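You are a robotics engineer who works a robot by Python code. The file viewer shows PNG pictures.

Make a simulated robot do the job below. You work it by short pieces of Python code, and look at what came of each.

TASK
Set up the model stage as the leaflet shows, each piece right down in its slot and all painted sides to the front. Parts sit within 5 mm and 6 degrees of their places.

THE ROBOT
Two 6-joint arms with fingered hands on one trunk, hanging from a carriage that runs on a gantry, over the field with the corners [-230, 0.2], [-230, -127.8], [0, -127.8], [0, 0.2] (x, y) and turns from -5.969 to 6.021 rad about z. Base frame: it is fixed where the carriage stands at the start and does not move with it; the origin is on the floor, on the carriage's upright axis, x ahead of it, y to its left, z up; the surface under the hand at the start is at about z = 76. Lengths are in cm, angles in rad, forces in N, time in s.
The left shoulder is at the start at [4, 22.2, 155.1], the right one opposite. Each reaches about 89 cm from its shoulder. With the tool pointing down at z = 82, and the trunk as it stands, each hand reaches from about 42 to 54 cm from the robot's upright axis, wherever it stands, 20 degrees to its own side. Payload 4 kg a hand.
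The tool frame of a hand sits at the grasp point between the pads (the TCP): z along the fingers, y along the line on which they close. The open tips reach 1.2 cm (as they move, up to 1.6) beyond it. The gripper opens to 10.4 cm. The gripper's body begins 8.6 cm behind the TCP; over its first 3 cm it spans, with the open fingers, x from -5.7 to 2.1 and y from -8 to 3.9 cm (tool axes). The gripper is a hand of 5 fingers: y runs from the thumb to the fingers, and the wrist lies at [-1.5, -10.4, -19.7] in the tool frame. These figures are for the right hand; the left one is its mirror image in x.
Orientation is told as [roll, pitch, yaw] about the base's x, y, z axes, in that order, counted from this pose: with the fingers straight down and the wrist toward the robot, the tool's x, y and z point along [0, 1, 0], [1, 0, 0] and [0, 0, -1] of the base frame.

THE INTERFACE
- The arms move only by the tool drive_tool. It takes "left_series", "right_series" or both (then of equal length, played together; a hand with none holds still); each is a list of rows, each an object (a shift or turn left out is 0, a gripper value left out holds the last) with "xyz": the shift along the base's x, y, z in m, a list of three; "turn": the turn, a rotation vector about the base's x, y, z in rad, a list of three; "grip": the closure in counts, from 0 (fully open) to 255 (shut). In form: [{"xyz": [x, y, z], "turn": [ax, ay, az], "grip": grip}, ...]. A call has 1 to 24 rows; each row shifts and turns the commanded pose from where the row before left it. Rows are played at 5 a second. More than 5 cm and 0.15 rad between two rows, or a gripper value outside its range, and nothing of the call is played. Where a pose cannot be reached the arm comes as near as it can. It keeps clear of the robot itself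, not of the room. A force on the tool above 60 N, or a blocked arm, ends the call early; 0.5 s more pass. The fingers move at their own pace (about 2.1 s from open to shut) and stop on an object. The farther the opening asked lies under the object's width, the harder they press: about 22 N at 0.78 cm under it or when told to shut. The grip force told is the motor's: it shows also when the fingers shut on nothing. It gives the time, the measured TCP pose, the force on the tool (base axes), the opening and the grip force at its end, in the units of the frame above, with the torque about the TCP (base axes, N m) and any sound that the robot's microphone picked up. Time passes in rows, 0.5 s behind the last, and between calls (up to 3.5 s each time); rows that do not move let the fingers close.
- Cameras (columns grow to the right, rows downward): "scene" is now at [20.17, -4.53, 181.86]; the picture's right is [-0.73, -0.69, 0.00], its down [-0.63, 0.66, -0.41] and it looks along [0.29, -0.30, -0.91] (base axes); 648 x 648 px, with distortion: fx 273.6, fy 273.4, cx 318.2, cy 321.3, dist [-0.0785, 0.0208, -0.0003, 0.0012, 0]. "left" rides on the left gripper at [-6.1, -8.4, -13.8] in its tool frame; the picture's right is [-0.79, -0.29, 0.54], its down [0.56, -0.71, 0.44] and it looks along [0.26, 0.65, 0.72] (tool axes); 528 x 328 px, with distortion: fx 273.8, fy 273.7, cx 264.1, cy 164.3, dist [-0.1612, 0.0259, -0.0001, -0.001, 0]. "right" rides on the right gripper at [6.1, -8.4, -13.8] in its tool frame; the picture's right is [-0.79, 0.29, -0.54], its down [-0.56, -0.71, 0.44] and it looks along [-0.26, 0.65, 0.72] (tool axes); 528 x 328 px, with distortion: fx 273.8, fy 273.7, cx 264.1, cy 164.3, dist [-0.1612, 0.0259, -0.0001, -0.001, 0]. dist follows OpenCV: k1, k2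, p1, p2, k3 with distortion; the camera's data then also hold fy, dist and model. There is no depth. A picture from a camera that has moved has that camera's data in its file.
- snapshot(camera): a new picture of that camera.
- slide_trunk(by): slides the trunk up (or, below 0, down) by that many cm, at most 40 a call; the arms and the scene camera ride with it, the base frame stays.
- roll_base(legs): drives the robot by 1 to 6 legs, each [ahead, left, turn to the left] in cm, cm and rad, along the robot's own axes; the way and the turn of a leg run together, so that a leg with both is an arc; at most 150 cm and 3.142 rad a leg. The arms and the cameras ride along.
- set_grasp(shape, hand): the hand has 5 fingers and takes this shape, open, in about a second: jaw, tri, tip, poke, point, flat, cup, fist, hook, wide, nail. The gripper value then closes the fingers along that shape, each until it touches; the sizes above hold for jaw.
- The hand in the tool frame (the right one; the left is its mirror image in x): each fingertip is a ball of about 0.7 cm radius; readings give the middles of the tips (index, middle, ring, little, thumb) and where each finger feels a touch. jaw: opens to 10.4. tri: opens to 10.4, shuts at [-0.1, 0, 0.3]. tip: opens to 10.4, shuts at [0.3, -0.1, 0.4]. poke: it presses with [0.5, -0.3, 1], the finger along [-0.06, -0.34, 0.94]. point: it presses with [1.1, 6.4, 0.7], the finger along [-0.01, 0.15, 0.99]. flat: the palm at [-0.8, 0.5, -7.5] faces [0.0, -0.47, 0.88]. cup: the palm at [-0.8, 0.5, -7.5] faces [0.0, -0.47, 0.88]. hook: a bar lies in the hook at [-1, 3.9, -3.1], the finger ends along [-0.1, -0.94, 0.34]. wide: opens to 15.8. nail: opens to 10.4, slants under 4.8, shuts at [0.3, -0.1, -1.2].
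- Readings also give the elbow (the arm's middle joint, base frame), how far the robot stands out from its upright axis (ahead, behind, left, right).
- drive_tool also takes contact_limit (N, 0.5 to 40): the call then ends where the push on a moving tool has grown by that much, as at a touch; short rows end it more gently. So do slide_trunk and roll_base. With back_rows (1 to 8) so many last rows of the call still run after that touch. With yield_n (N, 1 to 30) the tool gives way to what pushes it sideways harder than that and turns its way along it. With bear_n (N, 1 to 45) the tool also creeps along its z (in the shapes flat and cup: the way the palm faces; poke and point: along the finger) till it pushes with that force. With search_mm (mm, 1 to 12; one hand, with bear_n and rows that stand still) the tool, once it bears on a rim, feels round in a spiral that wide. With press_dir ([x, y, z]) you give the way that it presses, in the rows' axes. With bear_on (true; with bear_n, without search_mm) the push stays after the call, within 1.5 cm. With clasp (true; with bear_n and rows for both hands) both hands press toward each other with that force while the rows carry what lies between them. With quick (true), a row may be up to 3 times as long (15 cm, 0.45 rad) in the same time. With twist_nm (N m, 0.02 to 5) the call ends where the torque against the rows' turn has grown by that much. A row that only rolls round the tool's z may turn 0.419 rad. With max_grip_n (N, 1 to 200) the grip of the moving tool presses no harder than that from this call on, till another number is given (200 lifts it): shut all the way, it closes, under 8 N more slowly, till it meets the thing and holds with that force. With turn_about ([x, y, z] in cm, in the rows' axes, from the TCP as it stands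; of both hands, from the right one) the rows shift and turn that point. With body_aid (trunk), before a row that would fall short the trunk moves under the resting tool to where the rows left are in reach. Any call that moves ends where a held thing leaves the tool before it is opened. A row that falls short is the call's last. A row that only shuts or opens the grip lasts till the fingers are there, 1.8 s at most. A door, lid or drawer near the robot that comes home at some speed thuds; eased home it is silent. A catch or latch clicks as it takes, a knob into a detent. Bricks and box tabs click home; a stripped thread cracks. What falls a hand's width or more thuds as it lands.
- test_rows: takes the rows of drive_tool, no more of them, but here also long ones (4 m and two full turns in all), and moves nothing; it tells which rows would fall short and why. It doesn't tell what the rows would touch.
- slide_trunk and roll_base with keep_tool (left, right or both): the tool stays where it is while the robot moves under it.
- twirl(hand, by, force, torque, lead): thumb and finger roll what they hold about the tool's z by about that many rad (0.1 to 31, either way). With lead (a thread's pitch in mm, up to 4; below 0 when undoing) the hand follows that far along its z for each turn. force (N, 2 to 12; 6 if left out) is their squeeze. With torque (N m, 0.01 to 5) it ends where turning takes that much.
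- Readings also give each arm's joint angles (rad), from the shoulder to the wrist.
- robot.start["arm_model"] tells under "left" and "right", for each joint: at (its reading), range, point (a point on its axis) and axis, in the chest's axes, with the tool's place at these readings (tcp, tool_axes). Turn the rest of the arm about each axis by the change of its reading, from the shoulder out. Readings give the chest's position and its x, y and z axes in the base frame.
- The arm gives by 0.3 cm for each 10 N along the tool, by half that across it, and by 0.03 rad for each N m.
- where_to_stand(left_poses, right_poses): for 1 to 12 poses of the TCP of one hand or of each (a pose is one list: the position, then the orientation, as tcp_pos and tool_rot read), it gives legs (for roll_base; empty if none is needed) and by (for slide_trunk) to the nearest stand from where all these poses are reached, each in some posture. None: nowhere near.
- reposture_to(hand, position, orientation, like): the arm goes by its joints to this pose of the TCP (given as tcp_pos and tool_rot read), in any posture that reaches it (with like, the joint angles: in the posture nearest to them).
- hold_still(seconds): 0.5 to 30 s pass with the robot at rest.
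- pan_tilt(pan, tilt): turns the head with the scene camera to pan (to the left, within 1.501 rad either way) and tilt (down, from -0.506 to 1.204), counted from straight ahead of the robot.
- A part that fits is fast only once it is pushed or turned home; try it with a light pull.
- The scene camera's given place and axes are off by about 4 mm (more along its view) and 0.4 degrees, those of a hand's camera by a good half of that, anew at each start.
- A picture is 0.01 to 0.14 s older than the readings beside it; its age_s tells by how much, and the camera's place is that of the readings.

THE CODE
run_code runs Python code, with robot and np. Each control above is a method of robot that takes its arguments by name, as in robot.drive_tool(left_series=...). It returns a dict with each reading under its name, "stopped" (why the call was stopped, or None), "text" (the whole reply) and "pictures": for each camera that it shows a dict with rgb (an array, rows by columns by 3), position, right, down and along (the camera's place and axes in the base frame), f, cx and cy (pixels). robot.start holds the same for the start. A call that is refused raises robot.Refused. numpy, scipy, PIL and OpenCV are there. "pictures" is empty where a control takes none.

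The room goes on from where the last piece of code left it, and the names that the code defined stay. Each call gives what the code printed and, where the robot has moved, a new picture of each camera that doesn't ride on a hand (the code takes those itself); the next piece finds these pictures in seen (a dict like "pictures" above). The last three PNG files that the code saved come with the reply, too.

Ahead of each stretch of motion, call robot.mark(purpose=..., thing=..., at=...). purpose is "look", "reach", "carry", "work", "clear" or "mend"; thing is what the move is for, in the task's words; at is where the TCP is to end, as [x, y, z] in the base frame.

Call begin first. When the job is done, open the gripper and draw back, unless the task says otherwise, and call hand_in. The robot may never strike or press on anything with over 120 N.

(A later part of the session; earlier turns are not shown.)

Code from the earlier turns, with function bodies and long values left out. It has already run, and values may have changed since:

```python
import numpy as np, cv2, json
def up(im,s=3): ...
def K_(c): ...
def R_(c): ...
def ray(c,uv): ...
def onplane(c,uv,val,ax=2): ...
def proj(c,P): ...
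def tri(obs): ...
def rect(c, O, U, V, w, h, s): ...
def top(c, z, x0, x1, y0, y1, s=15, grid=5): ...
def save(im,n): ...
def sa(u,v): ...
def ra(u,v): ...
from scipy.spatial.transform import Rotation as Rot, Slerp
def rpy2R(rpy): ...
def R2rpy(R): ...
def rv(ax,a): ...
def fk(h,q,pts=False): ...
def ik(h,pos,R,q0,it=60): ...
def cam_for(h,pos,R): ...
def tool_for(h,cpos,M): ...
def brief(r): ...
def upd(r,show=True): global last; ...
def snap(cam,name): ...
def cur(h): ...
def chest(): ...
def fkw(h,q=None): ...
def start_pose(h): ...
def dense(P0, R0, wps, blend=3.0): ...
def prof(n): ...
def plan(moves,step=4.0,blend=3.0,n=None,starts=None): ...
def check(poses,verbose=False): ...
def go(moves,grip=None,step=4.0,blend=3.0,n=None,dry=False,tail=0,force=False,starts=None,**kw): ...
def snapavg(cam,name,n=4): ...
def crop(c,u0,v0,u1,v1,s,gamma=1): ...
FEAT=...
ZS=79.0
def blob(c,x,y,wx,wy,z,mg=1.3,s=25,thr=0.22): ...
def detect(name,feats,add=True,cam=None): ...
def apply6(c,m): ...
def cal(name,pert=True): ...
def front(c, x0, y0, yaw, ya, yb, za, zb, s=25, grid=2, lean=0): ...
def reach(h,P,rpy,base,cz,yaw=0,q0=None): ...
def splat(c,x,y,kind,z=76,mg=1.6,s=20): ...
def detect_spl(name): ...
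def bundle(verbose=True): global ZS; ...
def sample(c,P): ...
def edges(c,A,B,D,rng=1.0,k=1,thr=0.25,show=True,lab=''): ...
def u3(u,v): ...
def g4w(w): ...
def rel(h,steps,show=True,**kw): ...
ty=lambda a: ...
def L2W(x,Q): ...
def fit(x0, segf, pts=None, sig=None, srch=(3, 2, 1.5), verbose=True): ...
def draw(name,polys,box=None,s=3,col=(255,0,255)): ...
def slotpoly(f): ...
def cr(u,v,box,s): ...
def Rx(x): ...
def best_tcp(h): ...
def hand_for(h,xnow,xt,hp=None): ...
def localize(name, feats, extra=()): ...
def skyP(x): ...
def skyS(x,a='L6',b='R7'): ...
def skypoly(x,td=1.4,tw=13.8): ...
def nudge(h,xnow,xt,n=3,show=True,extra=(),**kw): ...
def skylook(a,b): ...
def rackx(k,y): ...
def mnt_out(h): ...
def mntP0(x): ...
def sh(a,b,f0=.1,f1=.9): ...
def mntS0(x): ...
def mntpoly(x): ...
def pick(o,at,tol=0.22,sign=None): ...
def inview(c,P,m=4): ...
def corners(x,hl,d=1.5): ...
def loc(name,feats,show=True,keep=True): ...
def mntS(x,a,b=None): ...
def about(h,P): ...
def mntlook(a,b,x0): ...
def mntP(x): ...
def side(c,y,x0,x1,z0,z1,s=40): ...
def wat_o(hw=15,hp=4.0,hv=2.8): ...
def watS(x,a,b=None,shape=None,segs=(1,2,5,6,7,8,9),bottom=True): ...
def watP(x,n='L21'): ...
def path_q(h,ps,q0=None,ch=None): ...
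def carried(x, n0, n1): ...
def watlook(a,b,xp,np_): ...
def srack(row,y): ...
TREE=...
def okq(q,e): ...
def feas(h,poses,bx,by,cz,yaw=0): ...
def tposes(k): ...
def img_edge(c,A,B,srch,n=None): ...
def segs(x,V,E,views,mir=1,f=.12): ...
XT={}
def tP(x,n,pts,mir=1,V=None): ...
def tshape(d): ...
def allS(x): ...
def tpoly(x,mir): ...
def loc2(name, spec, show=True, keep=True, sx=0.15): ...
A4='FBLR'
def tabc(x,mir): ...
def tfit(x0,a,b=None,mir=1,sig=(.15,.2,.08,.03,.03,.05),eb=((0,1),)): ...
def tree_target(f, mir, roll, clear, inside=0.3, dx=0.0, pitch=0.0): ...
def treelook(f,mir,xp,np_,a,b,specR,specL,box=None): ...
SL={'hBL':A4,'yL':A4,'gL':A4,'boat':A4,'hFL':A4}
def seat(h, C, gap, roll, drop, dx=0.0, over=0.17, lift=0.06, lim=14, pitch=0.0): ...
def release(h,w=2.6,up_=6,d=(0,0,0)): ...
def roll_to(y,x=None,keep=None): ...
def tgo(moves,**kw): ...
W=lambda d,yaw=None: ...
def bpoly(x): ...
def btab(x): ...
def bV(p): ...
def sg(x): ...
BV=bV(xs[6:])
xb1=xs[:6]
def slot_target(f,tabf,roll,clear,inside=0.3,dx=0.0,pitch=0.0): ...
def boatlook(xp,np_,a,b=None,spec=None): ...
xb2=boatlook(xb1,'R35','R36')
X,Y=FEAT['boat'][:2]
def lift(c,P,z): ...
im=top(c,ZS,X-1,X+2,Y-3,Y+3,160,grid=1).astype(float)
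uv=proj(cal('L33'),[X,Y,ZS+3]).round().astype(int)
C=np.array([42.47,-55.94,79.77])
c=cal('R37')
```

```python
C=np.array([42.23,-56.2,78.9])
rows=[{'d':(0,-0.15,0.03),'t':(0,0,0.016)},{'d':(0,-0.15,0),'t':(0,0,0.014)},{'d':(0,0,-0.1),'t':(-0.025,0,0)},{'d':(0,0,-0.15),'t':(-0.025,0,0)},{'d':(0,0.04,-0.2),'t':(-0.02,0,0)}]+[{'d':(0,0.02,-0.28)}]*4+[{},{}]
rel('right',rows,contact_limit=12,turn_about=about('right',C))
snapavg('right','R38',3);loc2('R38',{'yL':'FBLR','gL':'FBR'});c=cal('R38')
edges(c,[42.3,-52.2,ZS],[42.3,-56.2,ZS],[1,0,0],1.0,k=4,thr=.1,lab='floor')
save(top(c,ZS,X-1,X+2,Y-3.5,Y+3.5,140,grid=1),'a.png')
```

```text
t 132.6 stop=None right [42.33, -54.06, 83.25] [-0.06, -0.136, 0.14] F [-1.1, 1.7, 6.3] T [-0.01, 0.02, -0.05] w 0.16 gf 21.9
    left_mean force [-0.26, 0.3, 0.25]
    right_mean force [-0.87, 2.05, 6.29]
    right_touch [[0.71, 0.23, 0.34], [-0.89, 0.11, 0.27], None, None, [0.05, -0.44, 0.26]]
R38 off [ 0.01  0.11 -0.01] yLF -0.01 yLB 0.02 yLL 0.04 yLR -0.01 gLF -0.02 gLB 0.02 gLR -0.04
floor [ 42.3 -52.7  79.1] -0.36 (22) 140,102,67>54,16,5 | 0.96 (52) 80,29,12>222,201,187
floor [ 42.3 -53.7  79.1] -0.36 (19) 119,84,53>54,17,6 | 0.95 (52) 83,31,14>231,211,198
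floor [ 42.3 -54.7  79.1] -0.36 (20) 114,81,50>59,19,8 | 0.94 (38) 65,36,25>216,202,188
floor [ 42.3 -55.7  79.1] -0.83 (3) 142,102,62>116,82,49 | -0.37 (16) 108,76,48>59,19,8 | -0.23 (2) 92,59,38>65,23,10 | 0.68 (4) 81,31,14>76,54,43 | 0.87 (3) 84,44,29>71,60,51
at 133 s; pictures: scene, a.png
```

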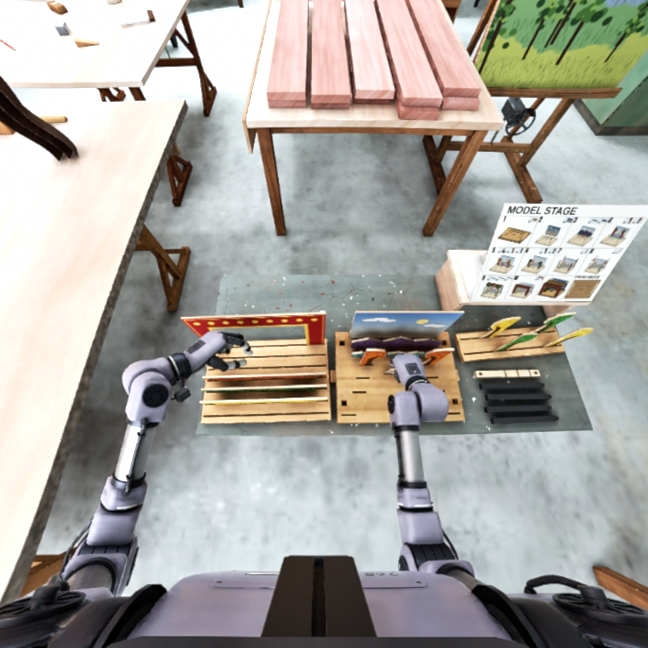

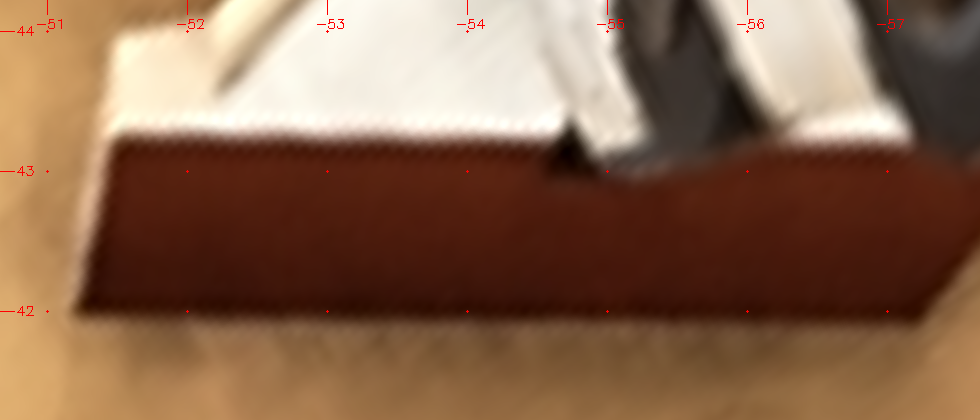

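```python
print(XT,TREE)
robot.mark(purpose='clear',thing='boat',at=[41.8,-54.3,89])
release('right',2.6,5.8,d=(-0.6,0,0))
RT=rpy2R([0,-0.14,0.19])
def gpose(x,mir,v=14.6):
    return L2W(x,[[0,v,0]])[0]+[0,0.1,0]
xy0=np.array(XT['yR'],float) if len(XT['yR'])==6 else None
print(xy0)
```

```text
{'oR': array([ 5.58316180e+01, -9.90447020e+01,  7.81386510e+01,  1.39844881e-03,
        8.98563581e-03,  7.63511344e-02]), 'yR': array([ 5.50698601e+01, -8.95899679e+01,  7.81518029e+01, -7.03061607e-04,
        8.88323202e-03,  8.14884419e-02]), 'gR': array([ 5.65572493e+01, -1.08323159e+02,  7.81520460e+01,  3.77993961e-04,
       -4.34563721e-03,  8.18804953e-02]), 'oL': array([ 5.08058666e+01, -1.02892781e+02,  7.79083051e+01, -3.96639834e-04,
        1.56565000e-02,  6.82132965e-02]), 'yL': array([ 5.14771744e+01, -1.12484797e+02,  7.80288479e+01, -1.47499699e-03,
        1.74318025e-02,  6.60337067e-02]), 'gL': array([ 4.99547344e+01, -9.33009496e+01,  7.81372497e+01, -8.11207686e-04,
        1.20254529e-02,  7.90329204e-02])} {'oR': (1, -99.2), 'yR': (1, -89.8), 'gR': (1, -108.6), 'oL': (0, -102.95), 'yL': (0, -112.4), 'gL': (0, -93.5), 'boat': (0, -84.6)}
t 135.5 stop=None right [41.62, -54.28, 88.75] [-0.06, -0.134, 0.14] F [0.6, -0.4, -0.7] T [0.02, -0.02, 0.0] w 2.56 gf 0.1
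[ 5.50698601e+01 -8.95899679e+01  7.81518029e+01 -7.03061607e-04
  8.88323202e-03  8.14884419e-02]
at 136 s; pictures: scene
```

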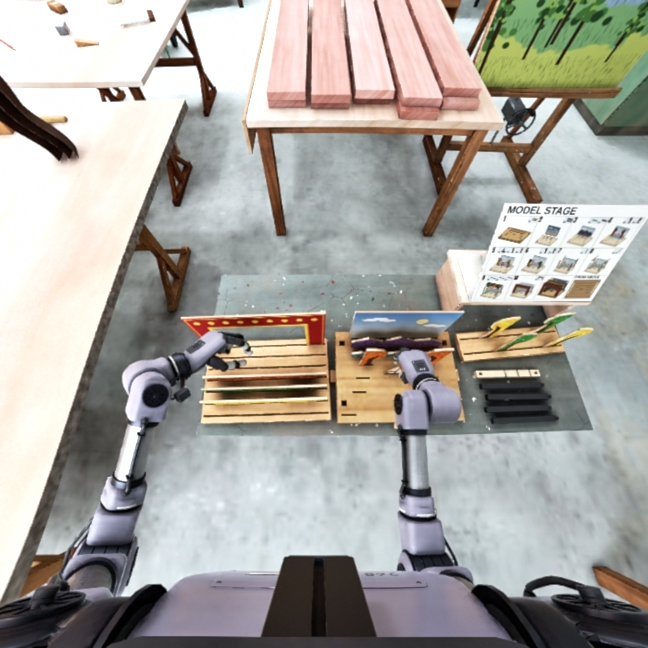

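```python
G=gpose(XT['yR'],-1);print(G)
robot.mark(purpose='reach',thing='right yellow tree',at=G.round(1).tolist())
R0=cur('right')[1]
tgo({'right':[((40.0,-55,94),R0),((40.5,-62,98.3),rpy2R([0,-0.14,0.14])),((47,-78,98.8),RT),(G+[-1.3,1.5,5.3],RT),(G+[-0.3,0,3.6],RT)]},tail=1,step=4.5)
snapavg('right','R39',3)
xy0=tfit(XT['yR'],'R39',None,-1,sig=(.25,.3,.05,.01,.02,.01))
save(draw('R39',[tpoly(xy0,-1)],None,2),'a.png')
```

```text
[ 55.19828761 -89.46918047  92.75122321]
 check right n 12 min margin 0.30 max err 0.01 max dq 0.27 q_end [ 0.36  0.78  0.    1.1   1.17 -0.91 -0.67]
t 138.4 stopped=None base [0.11, -29.81, 0.001] chest [0.04, -29.88, 141.08]
 left pos [41.05, -11.63, 102.21] rot [-0.597, -0.306, -0.397] F [-0.6, -0.3, 0.5] T [0.0, -0.06, -0.01] w 1.51 gf 0.1
 right pos [54.74, -89.11, 96.33] rot [-0.003, -0.15, 0.192] F [0.2, 0.6, 1.0] T [0.01, 0.02, 0.01] w 2.56 gf 0.0
  right joints allow a turn about the tool's z of: [2.443, -0.349]
  err right [-0.16  0.36 -0.02] [-0.001 -0.01   0.002] fk [ 0.02  0.31 -0.09]
tree [ 5.4938e+01 -8.9632e+01  7.8143e+01 -1.0000e-03  1.6000e-02  8.3000e-02] from [ 5.5070e+01 -8.9590e+01  7.8152e+01 -1.0000e-03  9.0000e-03  8.1000e-02] 
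 tab [[55.09, -91.76, 76.67], [54.72, -87.33, 76.66]]
at 138 s; pictures: scene, a.png
```

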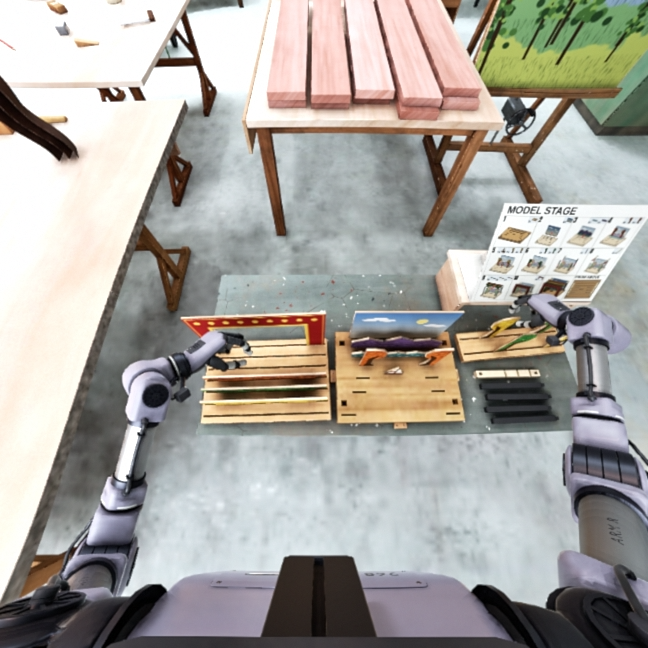

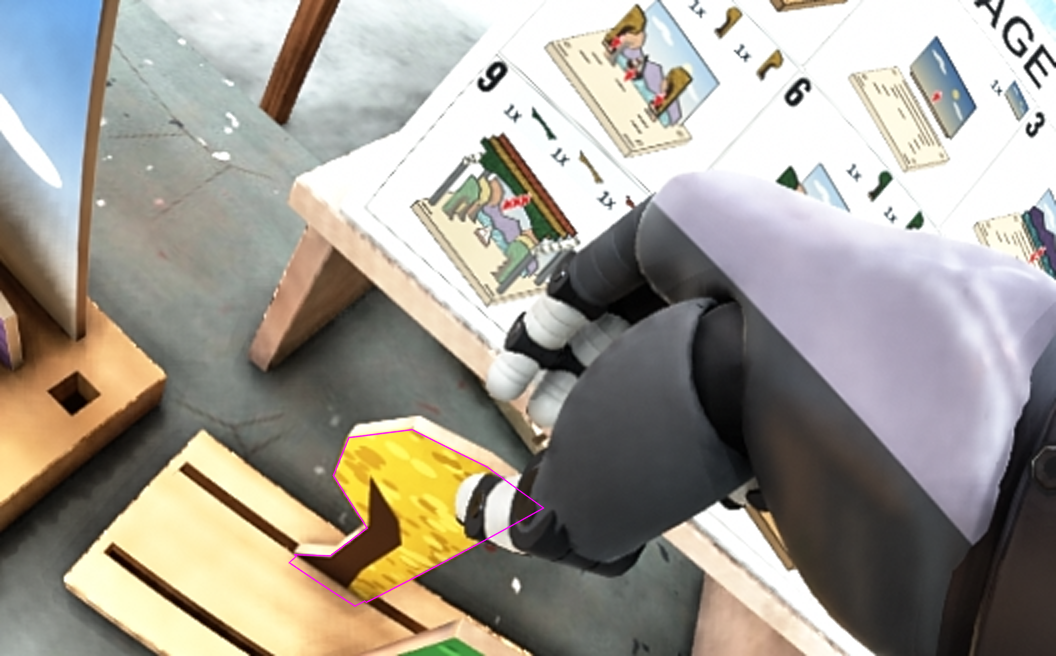

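```python
def tree_grasp(x0,mir,name):
    G=gpose(x0,mir);P,R=cur('right');d=G-P;t=Rot.from_matrix(RT@R.T).as_rotvec()
    r_=rel('right',[{'d':(d[0]*.6,d[1]*.6,d[2]*.25),'t':t*.6},{'d':(d[0]*.4,d[1]*.4,d[2]*.3),'t':t*.4},{'d':(0,0,d[2]*.3)},{'d':(0,0,d[2]*.15)},{'g':255},{}])
    snapavg('right',name,3)
    x=tfit(x0,name,None,mir,sig=(.2,.2,.05,.01,.02,.01))
    save(draw(name,[tpoly(x,mir)],(100,120,360,328),4),'a.png');return x
def natural(x,pitch=-0.135,yaw=0.115):
    # pose the plate is likely to take in the pinch once free of the rack
    P,R=cur('right');e=R2rpy(R);y=x.copy();y[4]=e[1]-pitch;y[5]=e[2]-yaw
    y[:3]=P+Rx(y)@Rx(x).T@(x[:3]-P);return y
xy1=tree_grasp(xy0,-1,'R40');print(natural(xy1))
```

```text
t 141.3 stop=None right [55.22, -89.63, 92.68] [-0.001, -0.137, 0.191] F [0.0, 0.7, 0.3] T [0.03, 0.04, 0.0] w 0.17 gf 21.7
    left_mean force [0.0, 0.08, 0.14]
    right_mean force [0.2, -0.07, -0.14]
    right_touch [[0.72, 0.62, 0.33], [-1.04, 0.34, 0.33], None, None, [-0.09, -0.05, 0.32]]
tree [ 5.5059e+01 -8.9561e+01  7.8145e+01  5.0000e-03  2.6000e-02  7.5000e-02] from [ 5.4938e+01 -8.9632e+01  7.8143e+01 -1.0000e-03  1.6000e-02  8.3000e-02] 
 tab [[55.18, -91.68, 76.65], [54.85, -87.25, 76.68]]
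[ 5.54674244e+01 -8.95300827e+01  7.81463353e+01  5.48832180e-03
 -2.00000000e-03  7.60000000e-02]
at 141 s; pictures: scene, a.png
```

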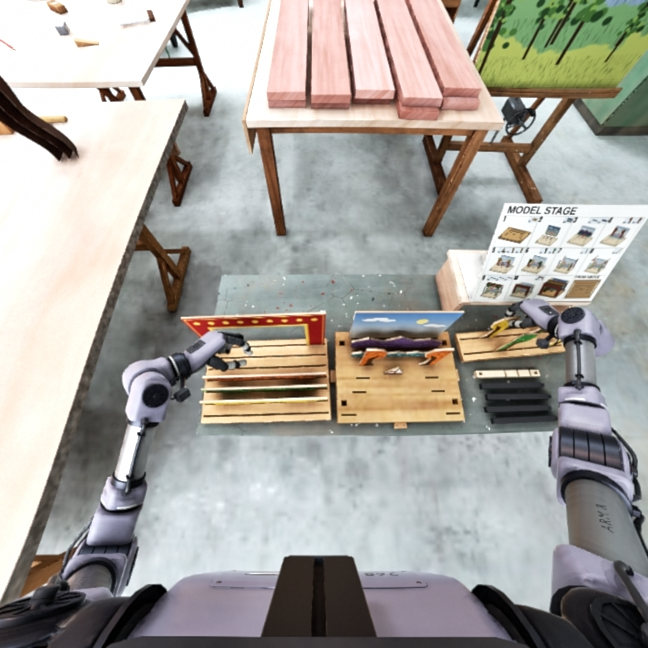

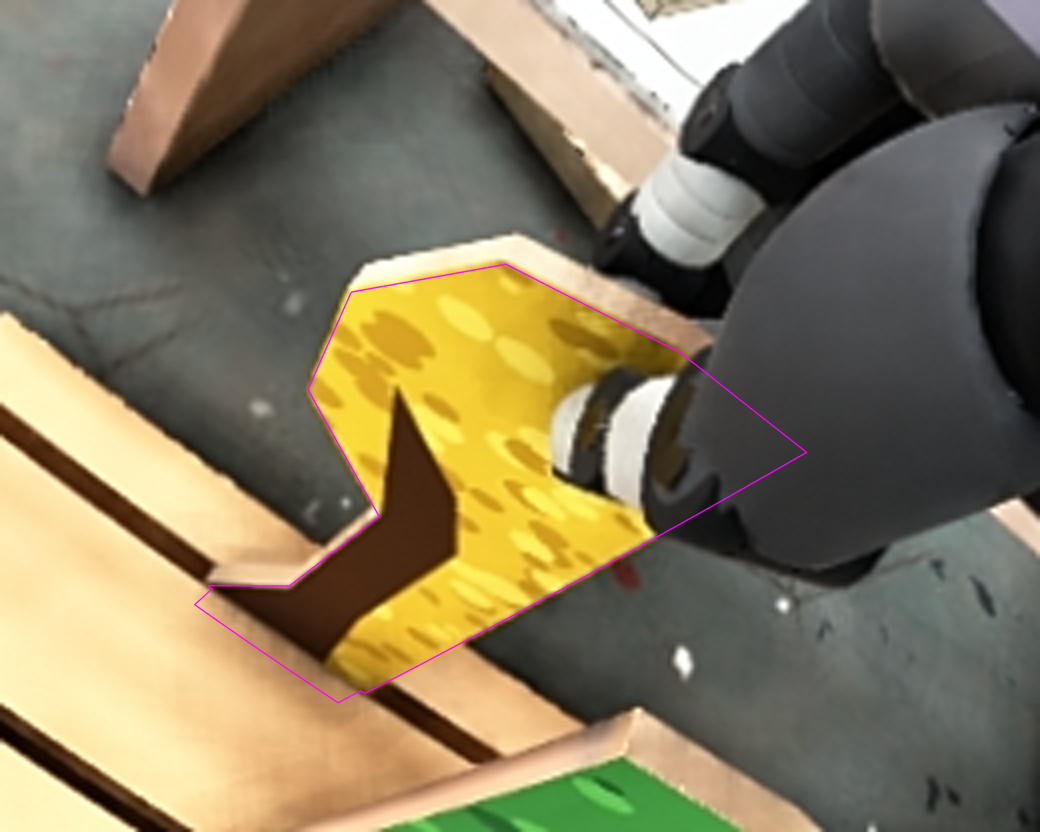

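```python
xn=natural(xy1)
xt=tree_target('yR',-1,0.07,0.55,inside=0.35)
Ph,Rh=hand_for('right',xn,xt);print(Ph,R2rpy(Rh))
P0,R0=cur('right')
robot.mark(purpose='carry',thing='right yellow tree',at=Ph.round(1).tolist())
rel('right',[{'d':(0,0,0.4)},{'d':(0,0,0.8)},{'d':(0,0,1.0)}],contact_limit=15)
tgo({'right':[((55.0,-88.5,97.0),R0),((53.5,-85,97.5),R0),((43,-78,97.6),Rh),(Ph+[0,-1.5,1.4],Rh),(Ph,Rh)]},tail=1,step=3.5)
xy2=treelook('yR',-1,xn,'R40','R41','L34',{'yR':'FLR','gR':'FBLR'},{'hBL':A4,'yL':A4,'gL':A4,'hFL':A4,'gR':A4})
save(draw('R41',[tpoly(xy2,-1),slotpoly('yR')],(100,120,360,328),4),'b.png')
```

```text
[ 40.49477122 -67.96637819  95.75955946] [ 0.0639705 -0.1421295  0.1060232]
t 142.6 stop=None right [55.11, -89.67, 94.94] [-0.001, -0.137, 0.191] F [-0.4, -0.1, 0.1] T [0.0, 0.02, 0.0] w 0.17 gf 22.1
    right_touch [[0.69, 0.62, 0.32], [-0.9, 0.46, 0.38], None, None, [-0.04, -0.11, 0.31]]
 check right n 11 min margin 0.43 max err 0.01 max dq 0.20 q_end [-0.42  0.69  0.    2.08  0.48 -0.78  0.29]
t 145.4 stopped=None base [0.11, -29.82, 0.001] chest [0.04, -29.89, 141.08]
 left pos [41.04, -11.64, 102.21] rot [-0.597, -0.306, -0.397] F [-0.8, -0.1, -0.1] T [0.01, 0.02, -0.02] w 1.51 gf 0.0
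 right pos [40.62, -67.9, 95.83] rot [0.066, -0.145, 0.106] F [-0.6, -0.4, -0.4] T [0.01, 0.01, 0.02] w 0.2 gf 22.0
  right_touch: [[0.67, 0.58, 0.31], [-0.91, 0.41, 0.25], None, None, [-0.07, -0.08, 0.3]]
  right joints allow a turn about the tool's z of: [2.094, -1.92]
  err right [0.13 0.07 0.07] [ 0.002 -0.003  0.   ] fk [ 0.19  0.07 -0.06]
R41 off [ 0.11 -0.04 -0.  ] yRF -0.00 yRL 0.01 yRR -0.05 gRL 0.04
tree [ 4.0965e+01 -6.7027e+01  8.1402e+01  6.8000e-02 -7.0000e-03 -1.7000e-02] from [ 4.0941e+01 -6.6912e+01  8.1400e+01  7.3000e-02 -2.0000e-03 -2.0000e-03] 
 tab [[40.94, -69.05, 79.78], [41.02, -64.62, 80.08]]
tree [ 4.0969e+01 -6.7029e+01  8.1390e+01  6.7000e-02 -7.0000e-03 -1.7000e-02] from [ 4.0941e+01 -6.6912e+01  8.1400e+01  7.3000e-02 -2.0000e-03 -2.0000e-03] 
 tab [[40.95, -69.05, 79.77], [41.02, -64.62, 80.07]]
floor [ 40.7 -66.2  79.1] -0.31 (35) 192,145,97>57,30,6 | -0.16 (6) 133,98,62>61,33,9 | 0.30 (10) 83,53,26>180,136,99
floor [ 40.7 -68.   79.1] -0.31 (34) 191,148,100>57,32,9 | 0.20 (14) 59,34,11>168,127,93
at 145 s; pictures: scene, a.png, b.png
```

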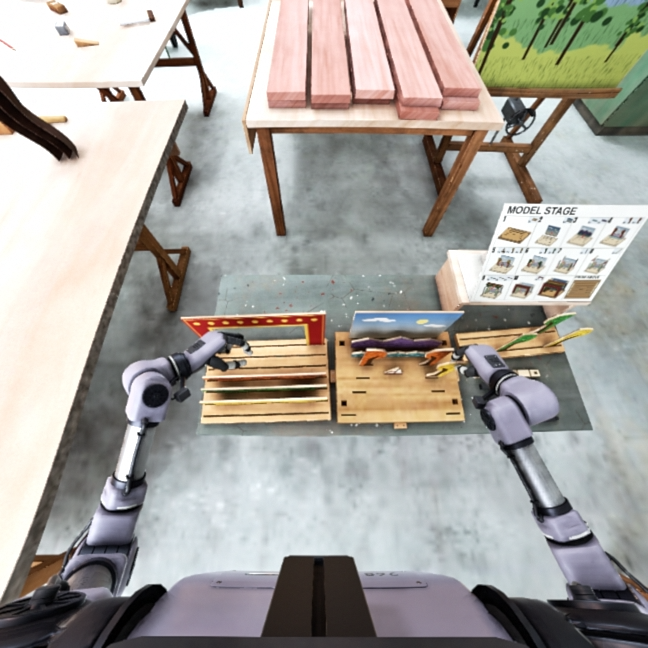

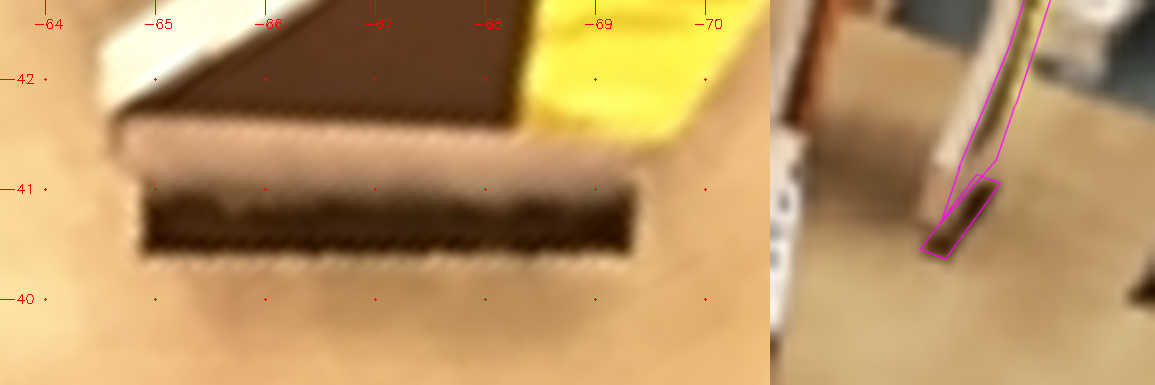

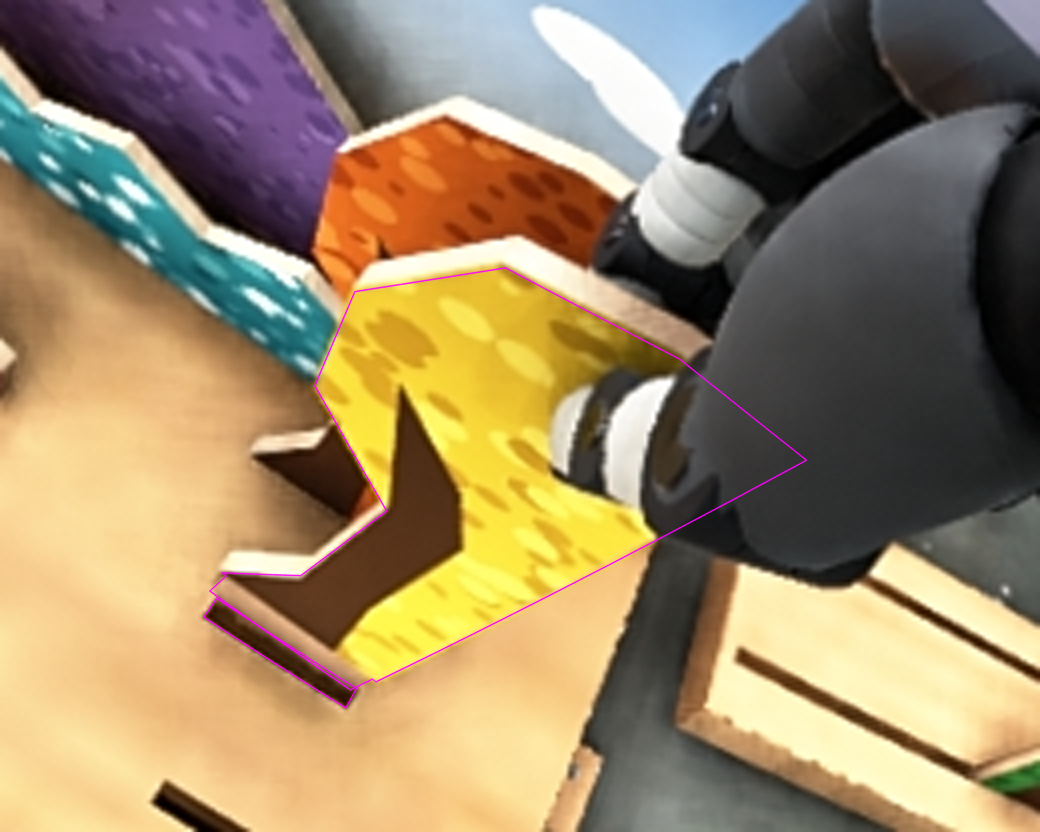

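```python
def dip(h,C,dx,dy,yaw,hgt,depth=0.22,pitch=0.0):
    a=max(hgt-0.3,0)
    r=(hgt-a+depth)
    return rel(h,[{'d':(dx/2,dy/2,-a/2),'t':(0,pitch/2,yaw/2)}]*2+[{}]+[{'d':(0,0,-r/3)}]*3+[{}],contact_limit=4,turn_about=about(h,C))
dip('right',tabc(xy2,-1)[0],-0.21,0.0,0.017,0.69,0.22,0.004)
xy3=treelook('yR',-1,xy2,'R41','R42',None,{'gR':'FBLR','boat':'R'} if 0 else {'gR':'FBLR'},None)
```

```text
t 146.9 stop=None right [40.46, -68.11, 95.01] [0.067, -0.136, 0.122] F [0.3, 0.1, 2.7] T [0.02, 0.0, 0.01] w 0.22 gf 22.3
    right_touch [[0.69, 0.61, 0.29], [-0.85, 0.35, 0.25], None, None, [-0.17, -0.1, 0.33]]
R42 off [-0.05  0.01 -0.  ] gRB 0.00 gRL -0.00
tree [ 4.0723e+01 -6.7134e+01  8.0558e+01  6.6000e-02 -2.0000e-03  2.0000e-03] from [ 4.0715e+01 -6.7140e+01  8.0555e+01  6.5000e-02 -1.0000e-03  2.0000e-03] 
 tab [[40.73, -69.16, 78.94], [40.72, -64.73, 79.23]]
floor [ 40.7 -66.2  79.1] -0.41 (5) 152,111,70>152,113,80 | -0.25 (12) 135,98,61>178,134,100 | 0.27 (28) 193,148,111>68,36,13
floor [ 40.7 -68.   79.1] -0.29 (5) 140,104,65>164,123,90 | 0.07 (5) 168,126,92>159,117,67 | 0.24 (20) 187,142,102>123,88,30 | 0.41 (5) 147,106,54>135,107,42
at 147 s; pictures: scene, a.png
```

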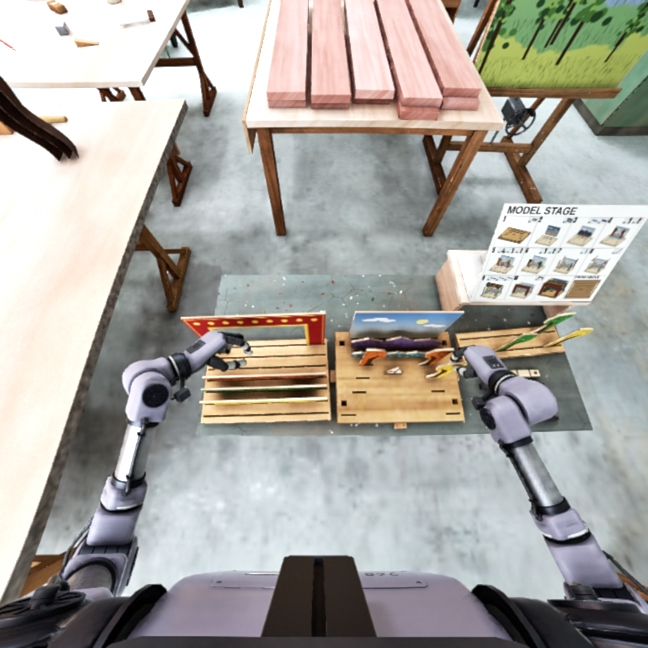

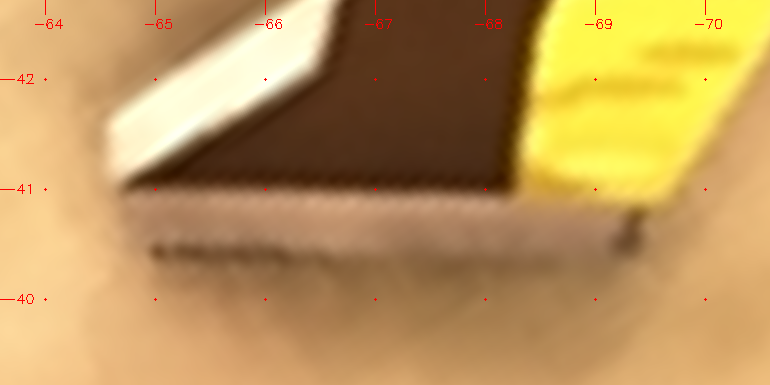

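```python
r_=robot.hold_still(seconds=0.6);upd(r_,False);print(r_['right_mean force'] if 'right_mean force' in r_ else r_['text'])
X,Y=FEAT['yR'][:2]
snapavg('right','R42',8);loc2('R42',{'gR':A4},keep=False);c=cal('R42')
im=top(c,ZS,X-1,X+1,Y-3,Y+3,160,grid=1).astype(float);save(np.clip((im-60)*1.8,0,255).astype(np.uint8),'a.png')
snapavg('left','L35',4);loc2('L35',{'hBL':A4,'yL':A4,'gL':A4,'hFL':A4,'gR':A4})
uv=proj(cal('L35'),[X,Y,ZS+1]).round().astype(int)
save(np.hstack([draw('L35',[tpoly(xy3,-1),slotpoly('yR')],(uv[0]-18,uv[1]-18,uv[0]+18,uv[1]+18),14),crop(cal('L35'),uv[0]-18,uv[1]-18,uv[0]+18,uv[1]+18,14)]),'b.png')
```

```text
[-0.21, -0.69, 3.01]
R42 off [-0.03 -0.01 -0.  ] gRB 0.00 gRL 0.00
L35 off [0.1  0.06 0.05] hBLF 0.02 hBLB -0.02 hBLL -0.03 hBLR 0.04 yLF 0.01 yLB -0.01 yLL -0.02 yLR 0.04 gLF 0.02 gLB -0.02 gLL -0.02 gLR 0.00 hFLF 0.03 hFLB -0.01 hFLL -0.02 hFLR 0.03 gRF 0.01 gRB -0.10
at 148 s; pictures: scene, a.png, b.png
```

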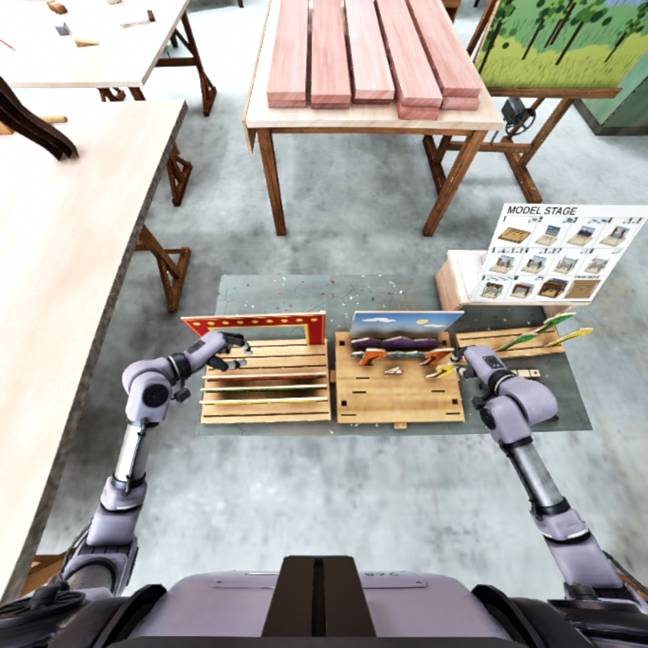

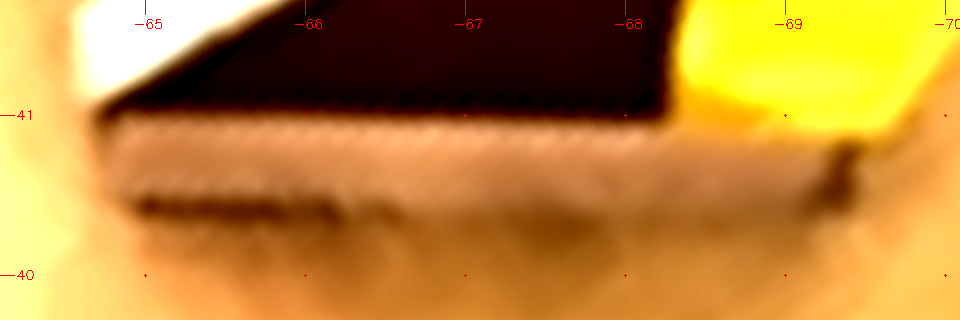

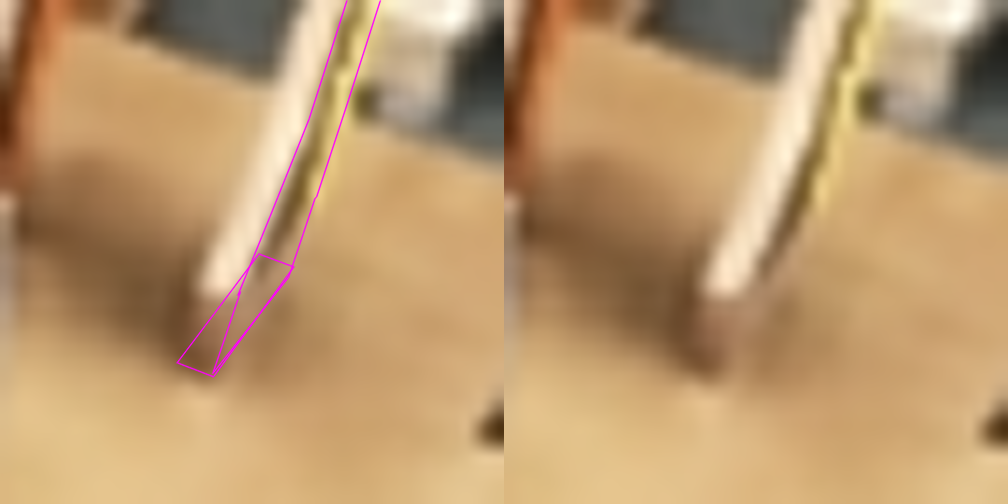

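```python
C=np.array([40.62,-69.16,79.09])
rel('right',[{'d':(0.03,0.03,0.22)},{'d':(0.1,0.02,0.03)},{},{'d':(0,0,-0.15)},{'d':(0,0,-0.15)},{'d':(0,0,-0.1)},{},{}],contact_limit=4)
xy4=treelook('yR',-1,xy3,'R42','R43',None,{'gR':'FBLR'},None)
```

```text
t 149.4 stop=stopped in row 7 (right hand): the force on the tool changed by as much as was asked; the commanded pose now lies on the row's line, as far along as the tool got right [40.74, -67.81, 94.96] [0.067, -0.135, 0.122] F [0.0, 0.4, 3.0] T [-0.01, 0.04, -0.01] w 0.17 gf 22.4
    right_touch [[0.68, 0.64, 0.37], [-0.92, 0.3, 0.35], None, None, [-0.01, -0.08, 0.29]]
    stopped in row 7 (right hand) the force on the tool changed by as much as was asked; the commanded pose now lies on the row's line, as far along as the tool got
R43 off [-0.02 -0.01 -0.  ] gRB 0.00 gRL 0.00
tree [ 4.0760e+01 -6.7062e+01  8.0658e+01  6.3000e-02  5.0000e-03 -2.0000e-03] from [ 4.0839e+01 -6.7022e+01  8.0654e+01  6.6000e-02  1.0000e-03 -1.0000e-03] 
 tab [[40.75, -69.1, 79.05], [40.76, -64.66, 79.33]]
floor [ 40.7 -66.2  79.1] -0.35 (17) 155,115,75>136,101,73 | -0.20 (23) 121,86,54>168,127,96 | 0.34 (26) 184,140,105>64,33,11
floor [ 40.7 -68.   79.1] -0.38 (11) 155,116,74>135,100,70 | -0.22 (13) 129,94,59>163,122,90 | 0.13 (3) 165,123,90>154,113,64 | 0.31 (18) 180,136,97>120,86,27 | 0.48 (6) 144,103,52>134,105,39
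at 149 s; pictures: scene, a.png
```

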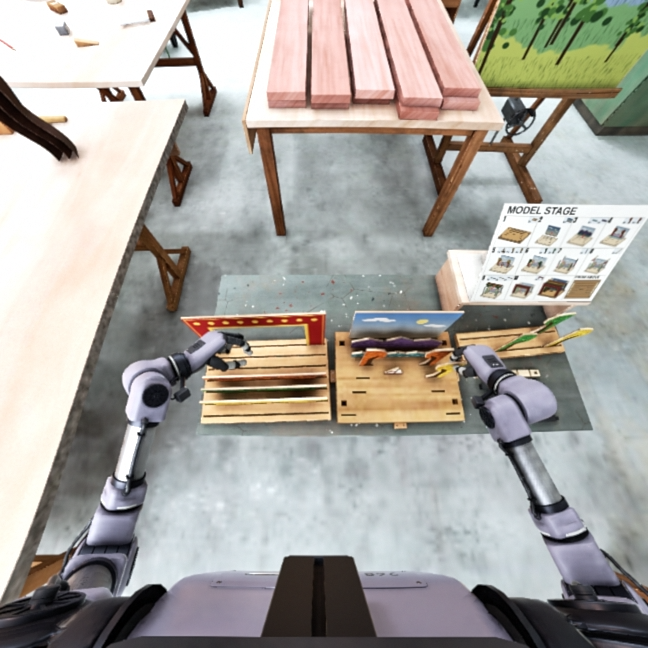

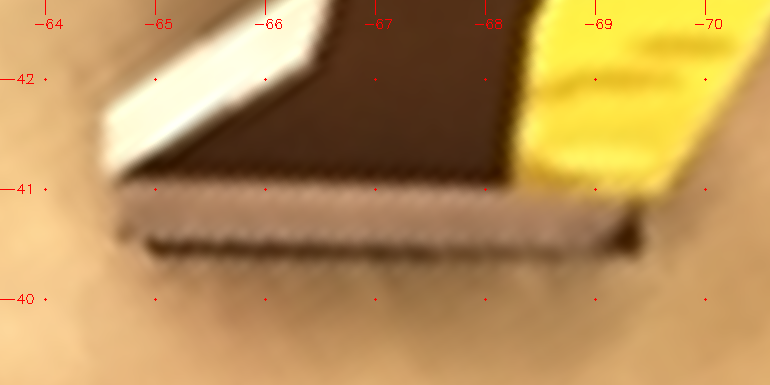

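```python
def gapw(name,X,ys,dark=50.):
    c=cal(name);off=np.arange(-0.75,0.11,0.02);out=[]
    for y in ys:
        P=np.array([X,y,ZS])+np.linspace(-.25,.25,9)[:,None,None]*np.array([0,1,0])+off[None,:,None]*np.array([1.,0,0])
        pr=sample(c,P).mean(0)[:,0];a=pr[3:9].mean();b=pr[-9:-3].mean();base=np.interp(off,[off[6],off[-6]],[a,b])
        d=((base-pr)/(base-dark))[8:-8];out.append('%.1f: %.3f @%.2f'%(y,d.sum()*.02,(d*off[8:-8]).sum()/d.sum() if d.sum()>.3 else np.nan))
    print(name,' | '.join(out))
snapavg('right','R43',8);loc2('R43',{'gR':A4},keep=False)
for n in ('R42','R43'):gapw(n,X,[-65.3,-66,-66.7,-67.4,-68.1,-68.7])
im=np.vstack([top(cal(n),ZS,X-1,X+1,Y-3,Y+3,160,grid=1) for n in ('R41','R42','R43')]).astype(float);save(np.clip((im-50)*1.6,0,255).astype(np.uint8),'a.png')
```

```text
R43 off [-0.02 -0.01 -0.  ] gRB 0.00 gRL 0.00
R42 -65.3: 0.103 @-0.34 | -66.0: 0.102 @-0.35 | -66.7: 0.049 @-0.38 | -67.4: 0.068 @-0.37 | -68.1: 0.053 @-0.35 | -68.7: 0.062 @-0.34
R43 -65.3: 0.142 @-0.29 | -66.0: 0.140 @-0.30 | -66.7: 0.124 @-0.31 | -67.4: 0.119 @-0.33 | -68.1: 0.088 @-0.31 | -68.7: 0.075 @-0.31
at 149 s; pictures: a.png
```

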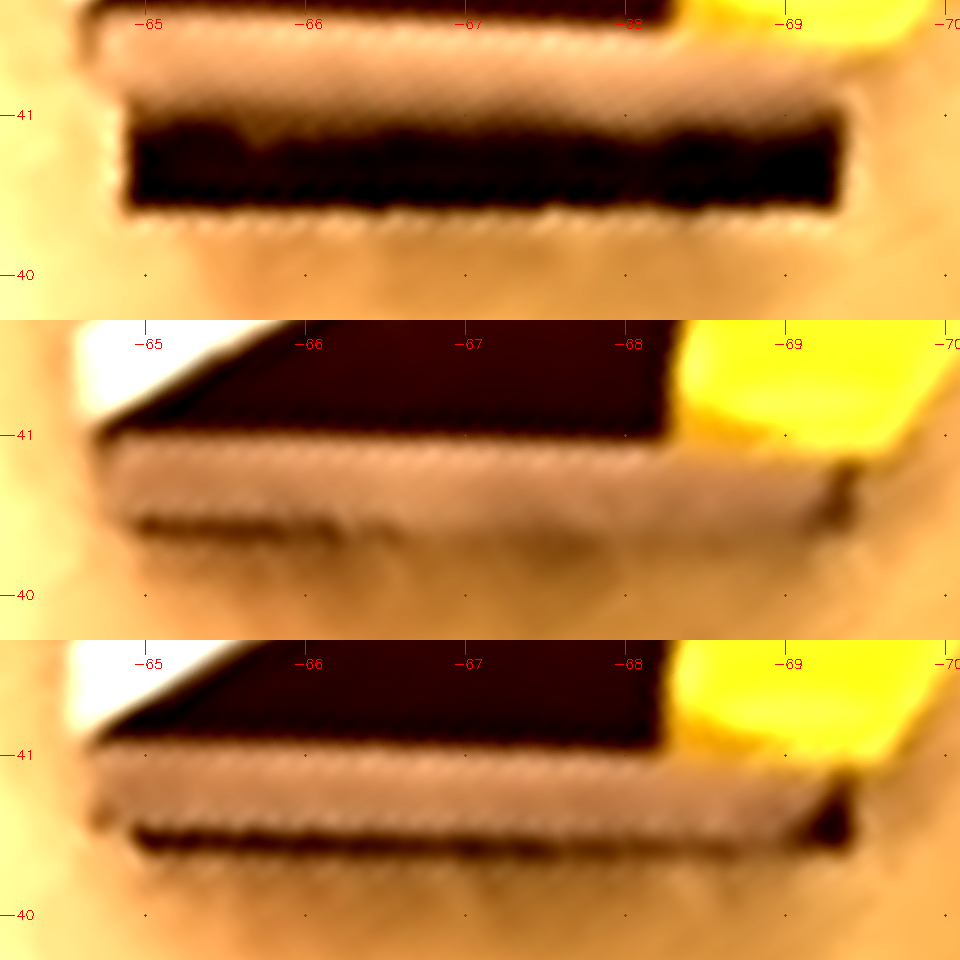

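```python
def wiggle(h,pre,down,amp=0.04,n=10,lim=4.5,ax=(1,0,0),**kw):
    ph=np.sin(np.arange(n+1)*np.pi/2.5)*amp;ph[-1]=0
    rows=list(pre)+[{'d':np.array(ax)*(ph[i+1]-ph[i])+[0,0,-down/n]} for i in range(n)]+[{},{}]
    return rel(h,rows,contact_limit=lim,**kw)
wiggle('right',[{'d':(0,0,0.22)},{'d':(-0.06,0,0.0)}],0.4)
xy5=treelook('yR',-1,xy4,'R43','R44',None,{'gR':'FBLR'},None);gapw('R44',X,[-65.3,-66,-66.7,-67.4,-68.1,-68.7])
```

```text
t 152.4 stop=stopped in row 12 (right hand): the force on the tool changed by as much as was asked; the commanded pose now lies on the row's line, as far along as the tool got right [40.72, -67.84, 94.91] [0.067, -0.136, 0.122] F [-0.7, -0.2, 2.7] T [-0.02, 0.04, 0.01] w 0.13 gf 21.5
    right_touch [[0.7, 0.58, 0.37], [-0.89, 0.2, 0.26], None, None, [-0.02, -0.1, 0.31]]
    stopped in row 12 (right hand) the force on the tool changed by as much as was asked; the commanded pose now lies on the row's line, as far along as the tool got
R44 off [-0.02 -0.01 -0.  ] gRB 0.00 gRL -0.00
tree [ 4.0768e+01 -6.6836e+01  8.0617e+01  7.9000e-02  5.0000e-03 -7.0000e-03] from [ 4.0748e+01 -6.7082e+01  8.0614e+01  6.3000e-02  4.0000e-03 -2.0000e-03] 
 tab [[40.75, -68.84, 78.97], [40.78, -64.42, 79.32]]
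floor [ 40.7 -66.2  79.1] -0.35 (17) 157,116,76>121,87,59 | -0.20 (21) 121,86,54>166,125,93 | 0.15 (4) 167,125,92>141,102,72 | 0.34 (25) 185,141,106>65,33,12
floor [ 40.7 -68.   79.1] -0.38 (9) 161,121,77>129,94,64 | -0.21 (8) 137,101,65>152,113,83 | 0.13 (5) 155,115,84>161,120,57 | 0.29 (13) 177,134,90>149,117,41 | 0.45 (6) 161,120,57>160,132,49
R44 -65.3: 0.139 @-0.27 | -66.0: 0.162 @-0.30 | -66.7: 0.115 @-0.32 | -67.4: 0.122 @-0.33 | -68.1: 0.065 @-0.28 | -68.7: 0.088 @-0.21
at 152 s; pictures: scene, a.png
```

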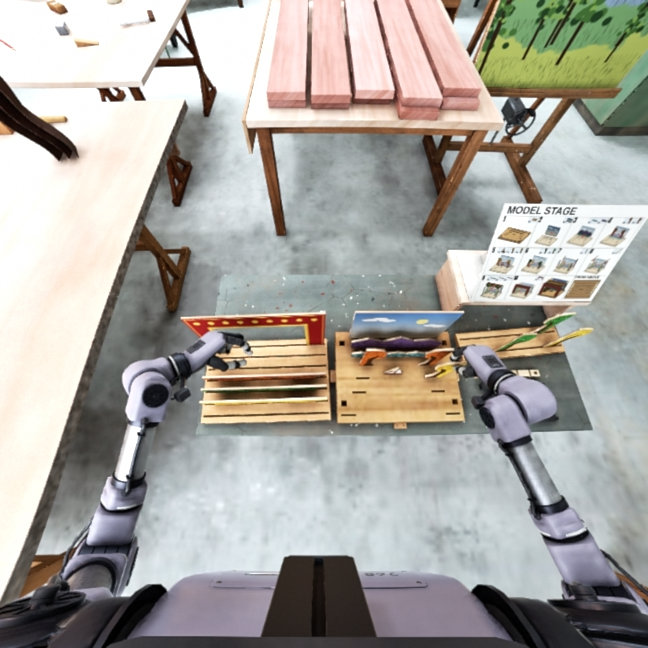

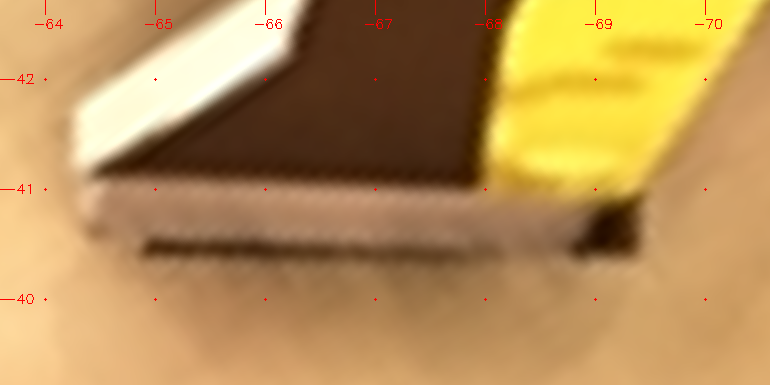

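```python
def ftavg(h,n=30):
    F=[];T=[]
    for i in range(n):
        r_=robot.snapshot(camera='left')
        F.append(r_[h+'_ft_force']);T.append(r_[h+'_wrist_torque'])
    F=np.array(F);T=np.array(T);print('F',F.mean(0).round(2),F.std(0).round(2),'T',T.mean(0).round(3),T.std(0).round(3),'t',r_['t']);return F.mean(0),T.mean(0)
try:
    F,T=ftavg('right',20)
except Exception as e: print(e, list(robot.snapshot(camera='left').keys()))
snapavg('left','L36',4);loc2('L36',{'hBL':A4,'yL':A4,'gL':A4,'hFL':A4,'gR':A4})
uv=proj(cal('L36'),[X,Y,ZS+1]).round().astype(int)
save(np.hstack([draw('L36',[tpoly(xy5,-1),slotpoly('yR')],(uv[0]-18,uv[1]-18,uv[0]+18,uv[1]+18),14),crop(cal('L36'),uv[0]-18,uv[1]-18,uv[0]+18,uv[1]+18,14)]),'b.png')
```

```text
'right_ft_force' ['stopped', 'text', 'taken', 'pictures']
L36 off [0.12 0.06 0.06] hBLF 0.02 hBLB -0.03 hBLL -0.03 hBLR 0.04 yLF 0.01 yLB -0.01 yLL -0.03 yLR 0.01 gLF 0.02 gLB -0.01 gLL -0.03 gLR 0.03 hFLF 0.04 hFLB -0.01 hFLL -0.01 hFLR 0.02 gRF 0.01 gRB -0.10
at 152 s; pictures: b.png
```

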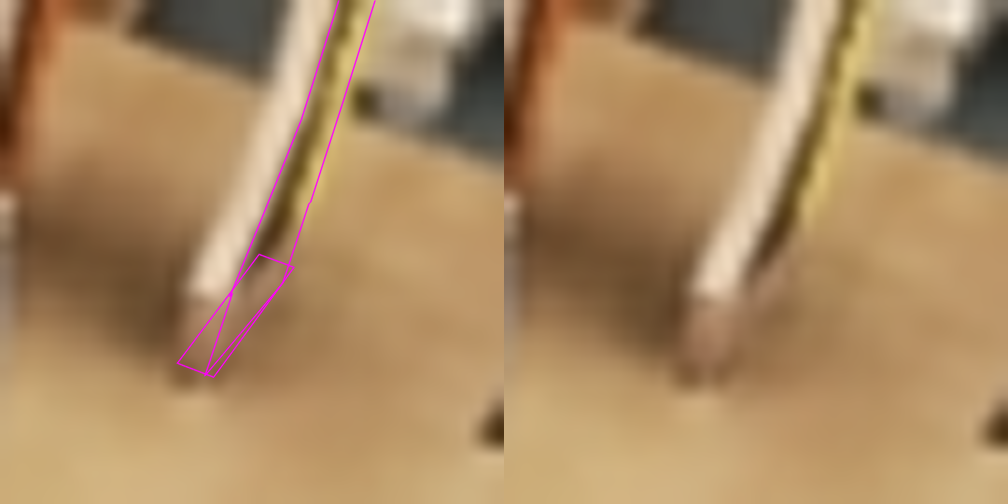

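```python
C=np.array([40.73,-68.85,78.85])
rows=[{'d':(0,-0.2,0.14)},{'d':(0,-0.25,0)},{'d':(0,-0.2,0),'t':(0,0,0.008)},{},{'d':(0,0,-0.12),'t':(-0.02,0,0)},{'d':(0,0,-0.15),'t':(-0.02,0,0)},{'d':(0,0.03,-0.15),'t':(-0.015,0,0)},{},{}]
rel('right',rows,contact_limit=7,turn_about=about('right',C))
xy6=treelook('yR',-1,xy5,'R44','R45',None,{'gR':'FBLR'},None);gapw('R45',X,[-65.3,-66,-66.7,-67.4,-68.1,-68.7])
```

```text
t 154.5 stop=None right [40.64, -67.61, 94.56] [0.012, -0.131, 0.139] F [0.7, -0.8, -0.1] T [-0.03, 0.0, 0.02] w 0.11 gf 22.0
    left_mean force [-0.01, -0.12, 0.35]
    right_mean force [-0.14, 0.34, -0.15]
    right_touch [[0.68, 0.58, 0.3], [-0.92, 0.32, 0.24], None, None, [-0.11, -0.22, 0.41]]
R45 off [-0.09 -0.03 -0.  ] gRF -0.01 gRB 0.01 gRL 0.00
tree [ 4.0721e+01 -6.7336e+01  8.0065e+01  2.9000e-02 -5.0000e-03  1.4000e-02] from [ 4.0648e+01 -6.7355e+01  8.0063e+01  2.7000e-02  1.0000e-03  6.0000e-03] 
 tab [[40.76, -69.42, 78.52], [40.7, -64.98, 78.65]]
floor [ 40.7 -66.2  79.1] 0.08 (25) 174,132,98>62,34,14 | 0.39 (7) 61,32,11>112,89,65 | 0.60 (6) 96,71,49>136,116,89
floor [ 40.7 -68.   79.1] -0.24 (3) 145,107,68>168,127,92 | -0.08 (4) 151,112,79>142,103,64 | 0.09 (20) 171,129,94>99,67,23 | 0.28 (4) 118,81,41>114,85,36
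R45 -65.3: 0.024 @-0.31 | -66.0: 0.028 @-0.47 | -66.7: 0.046 @-0.34 | -67.4: 0.062 @-0.36 | -68.1: 0.062 @-0.34 | -68.7: 0.057 @-0.31
at 155 s; pictures: scene, a.png
```

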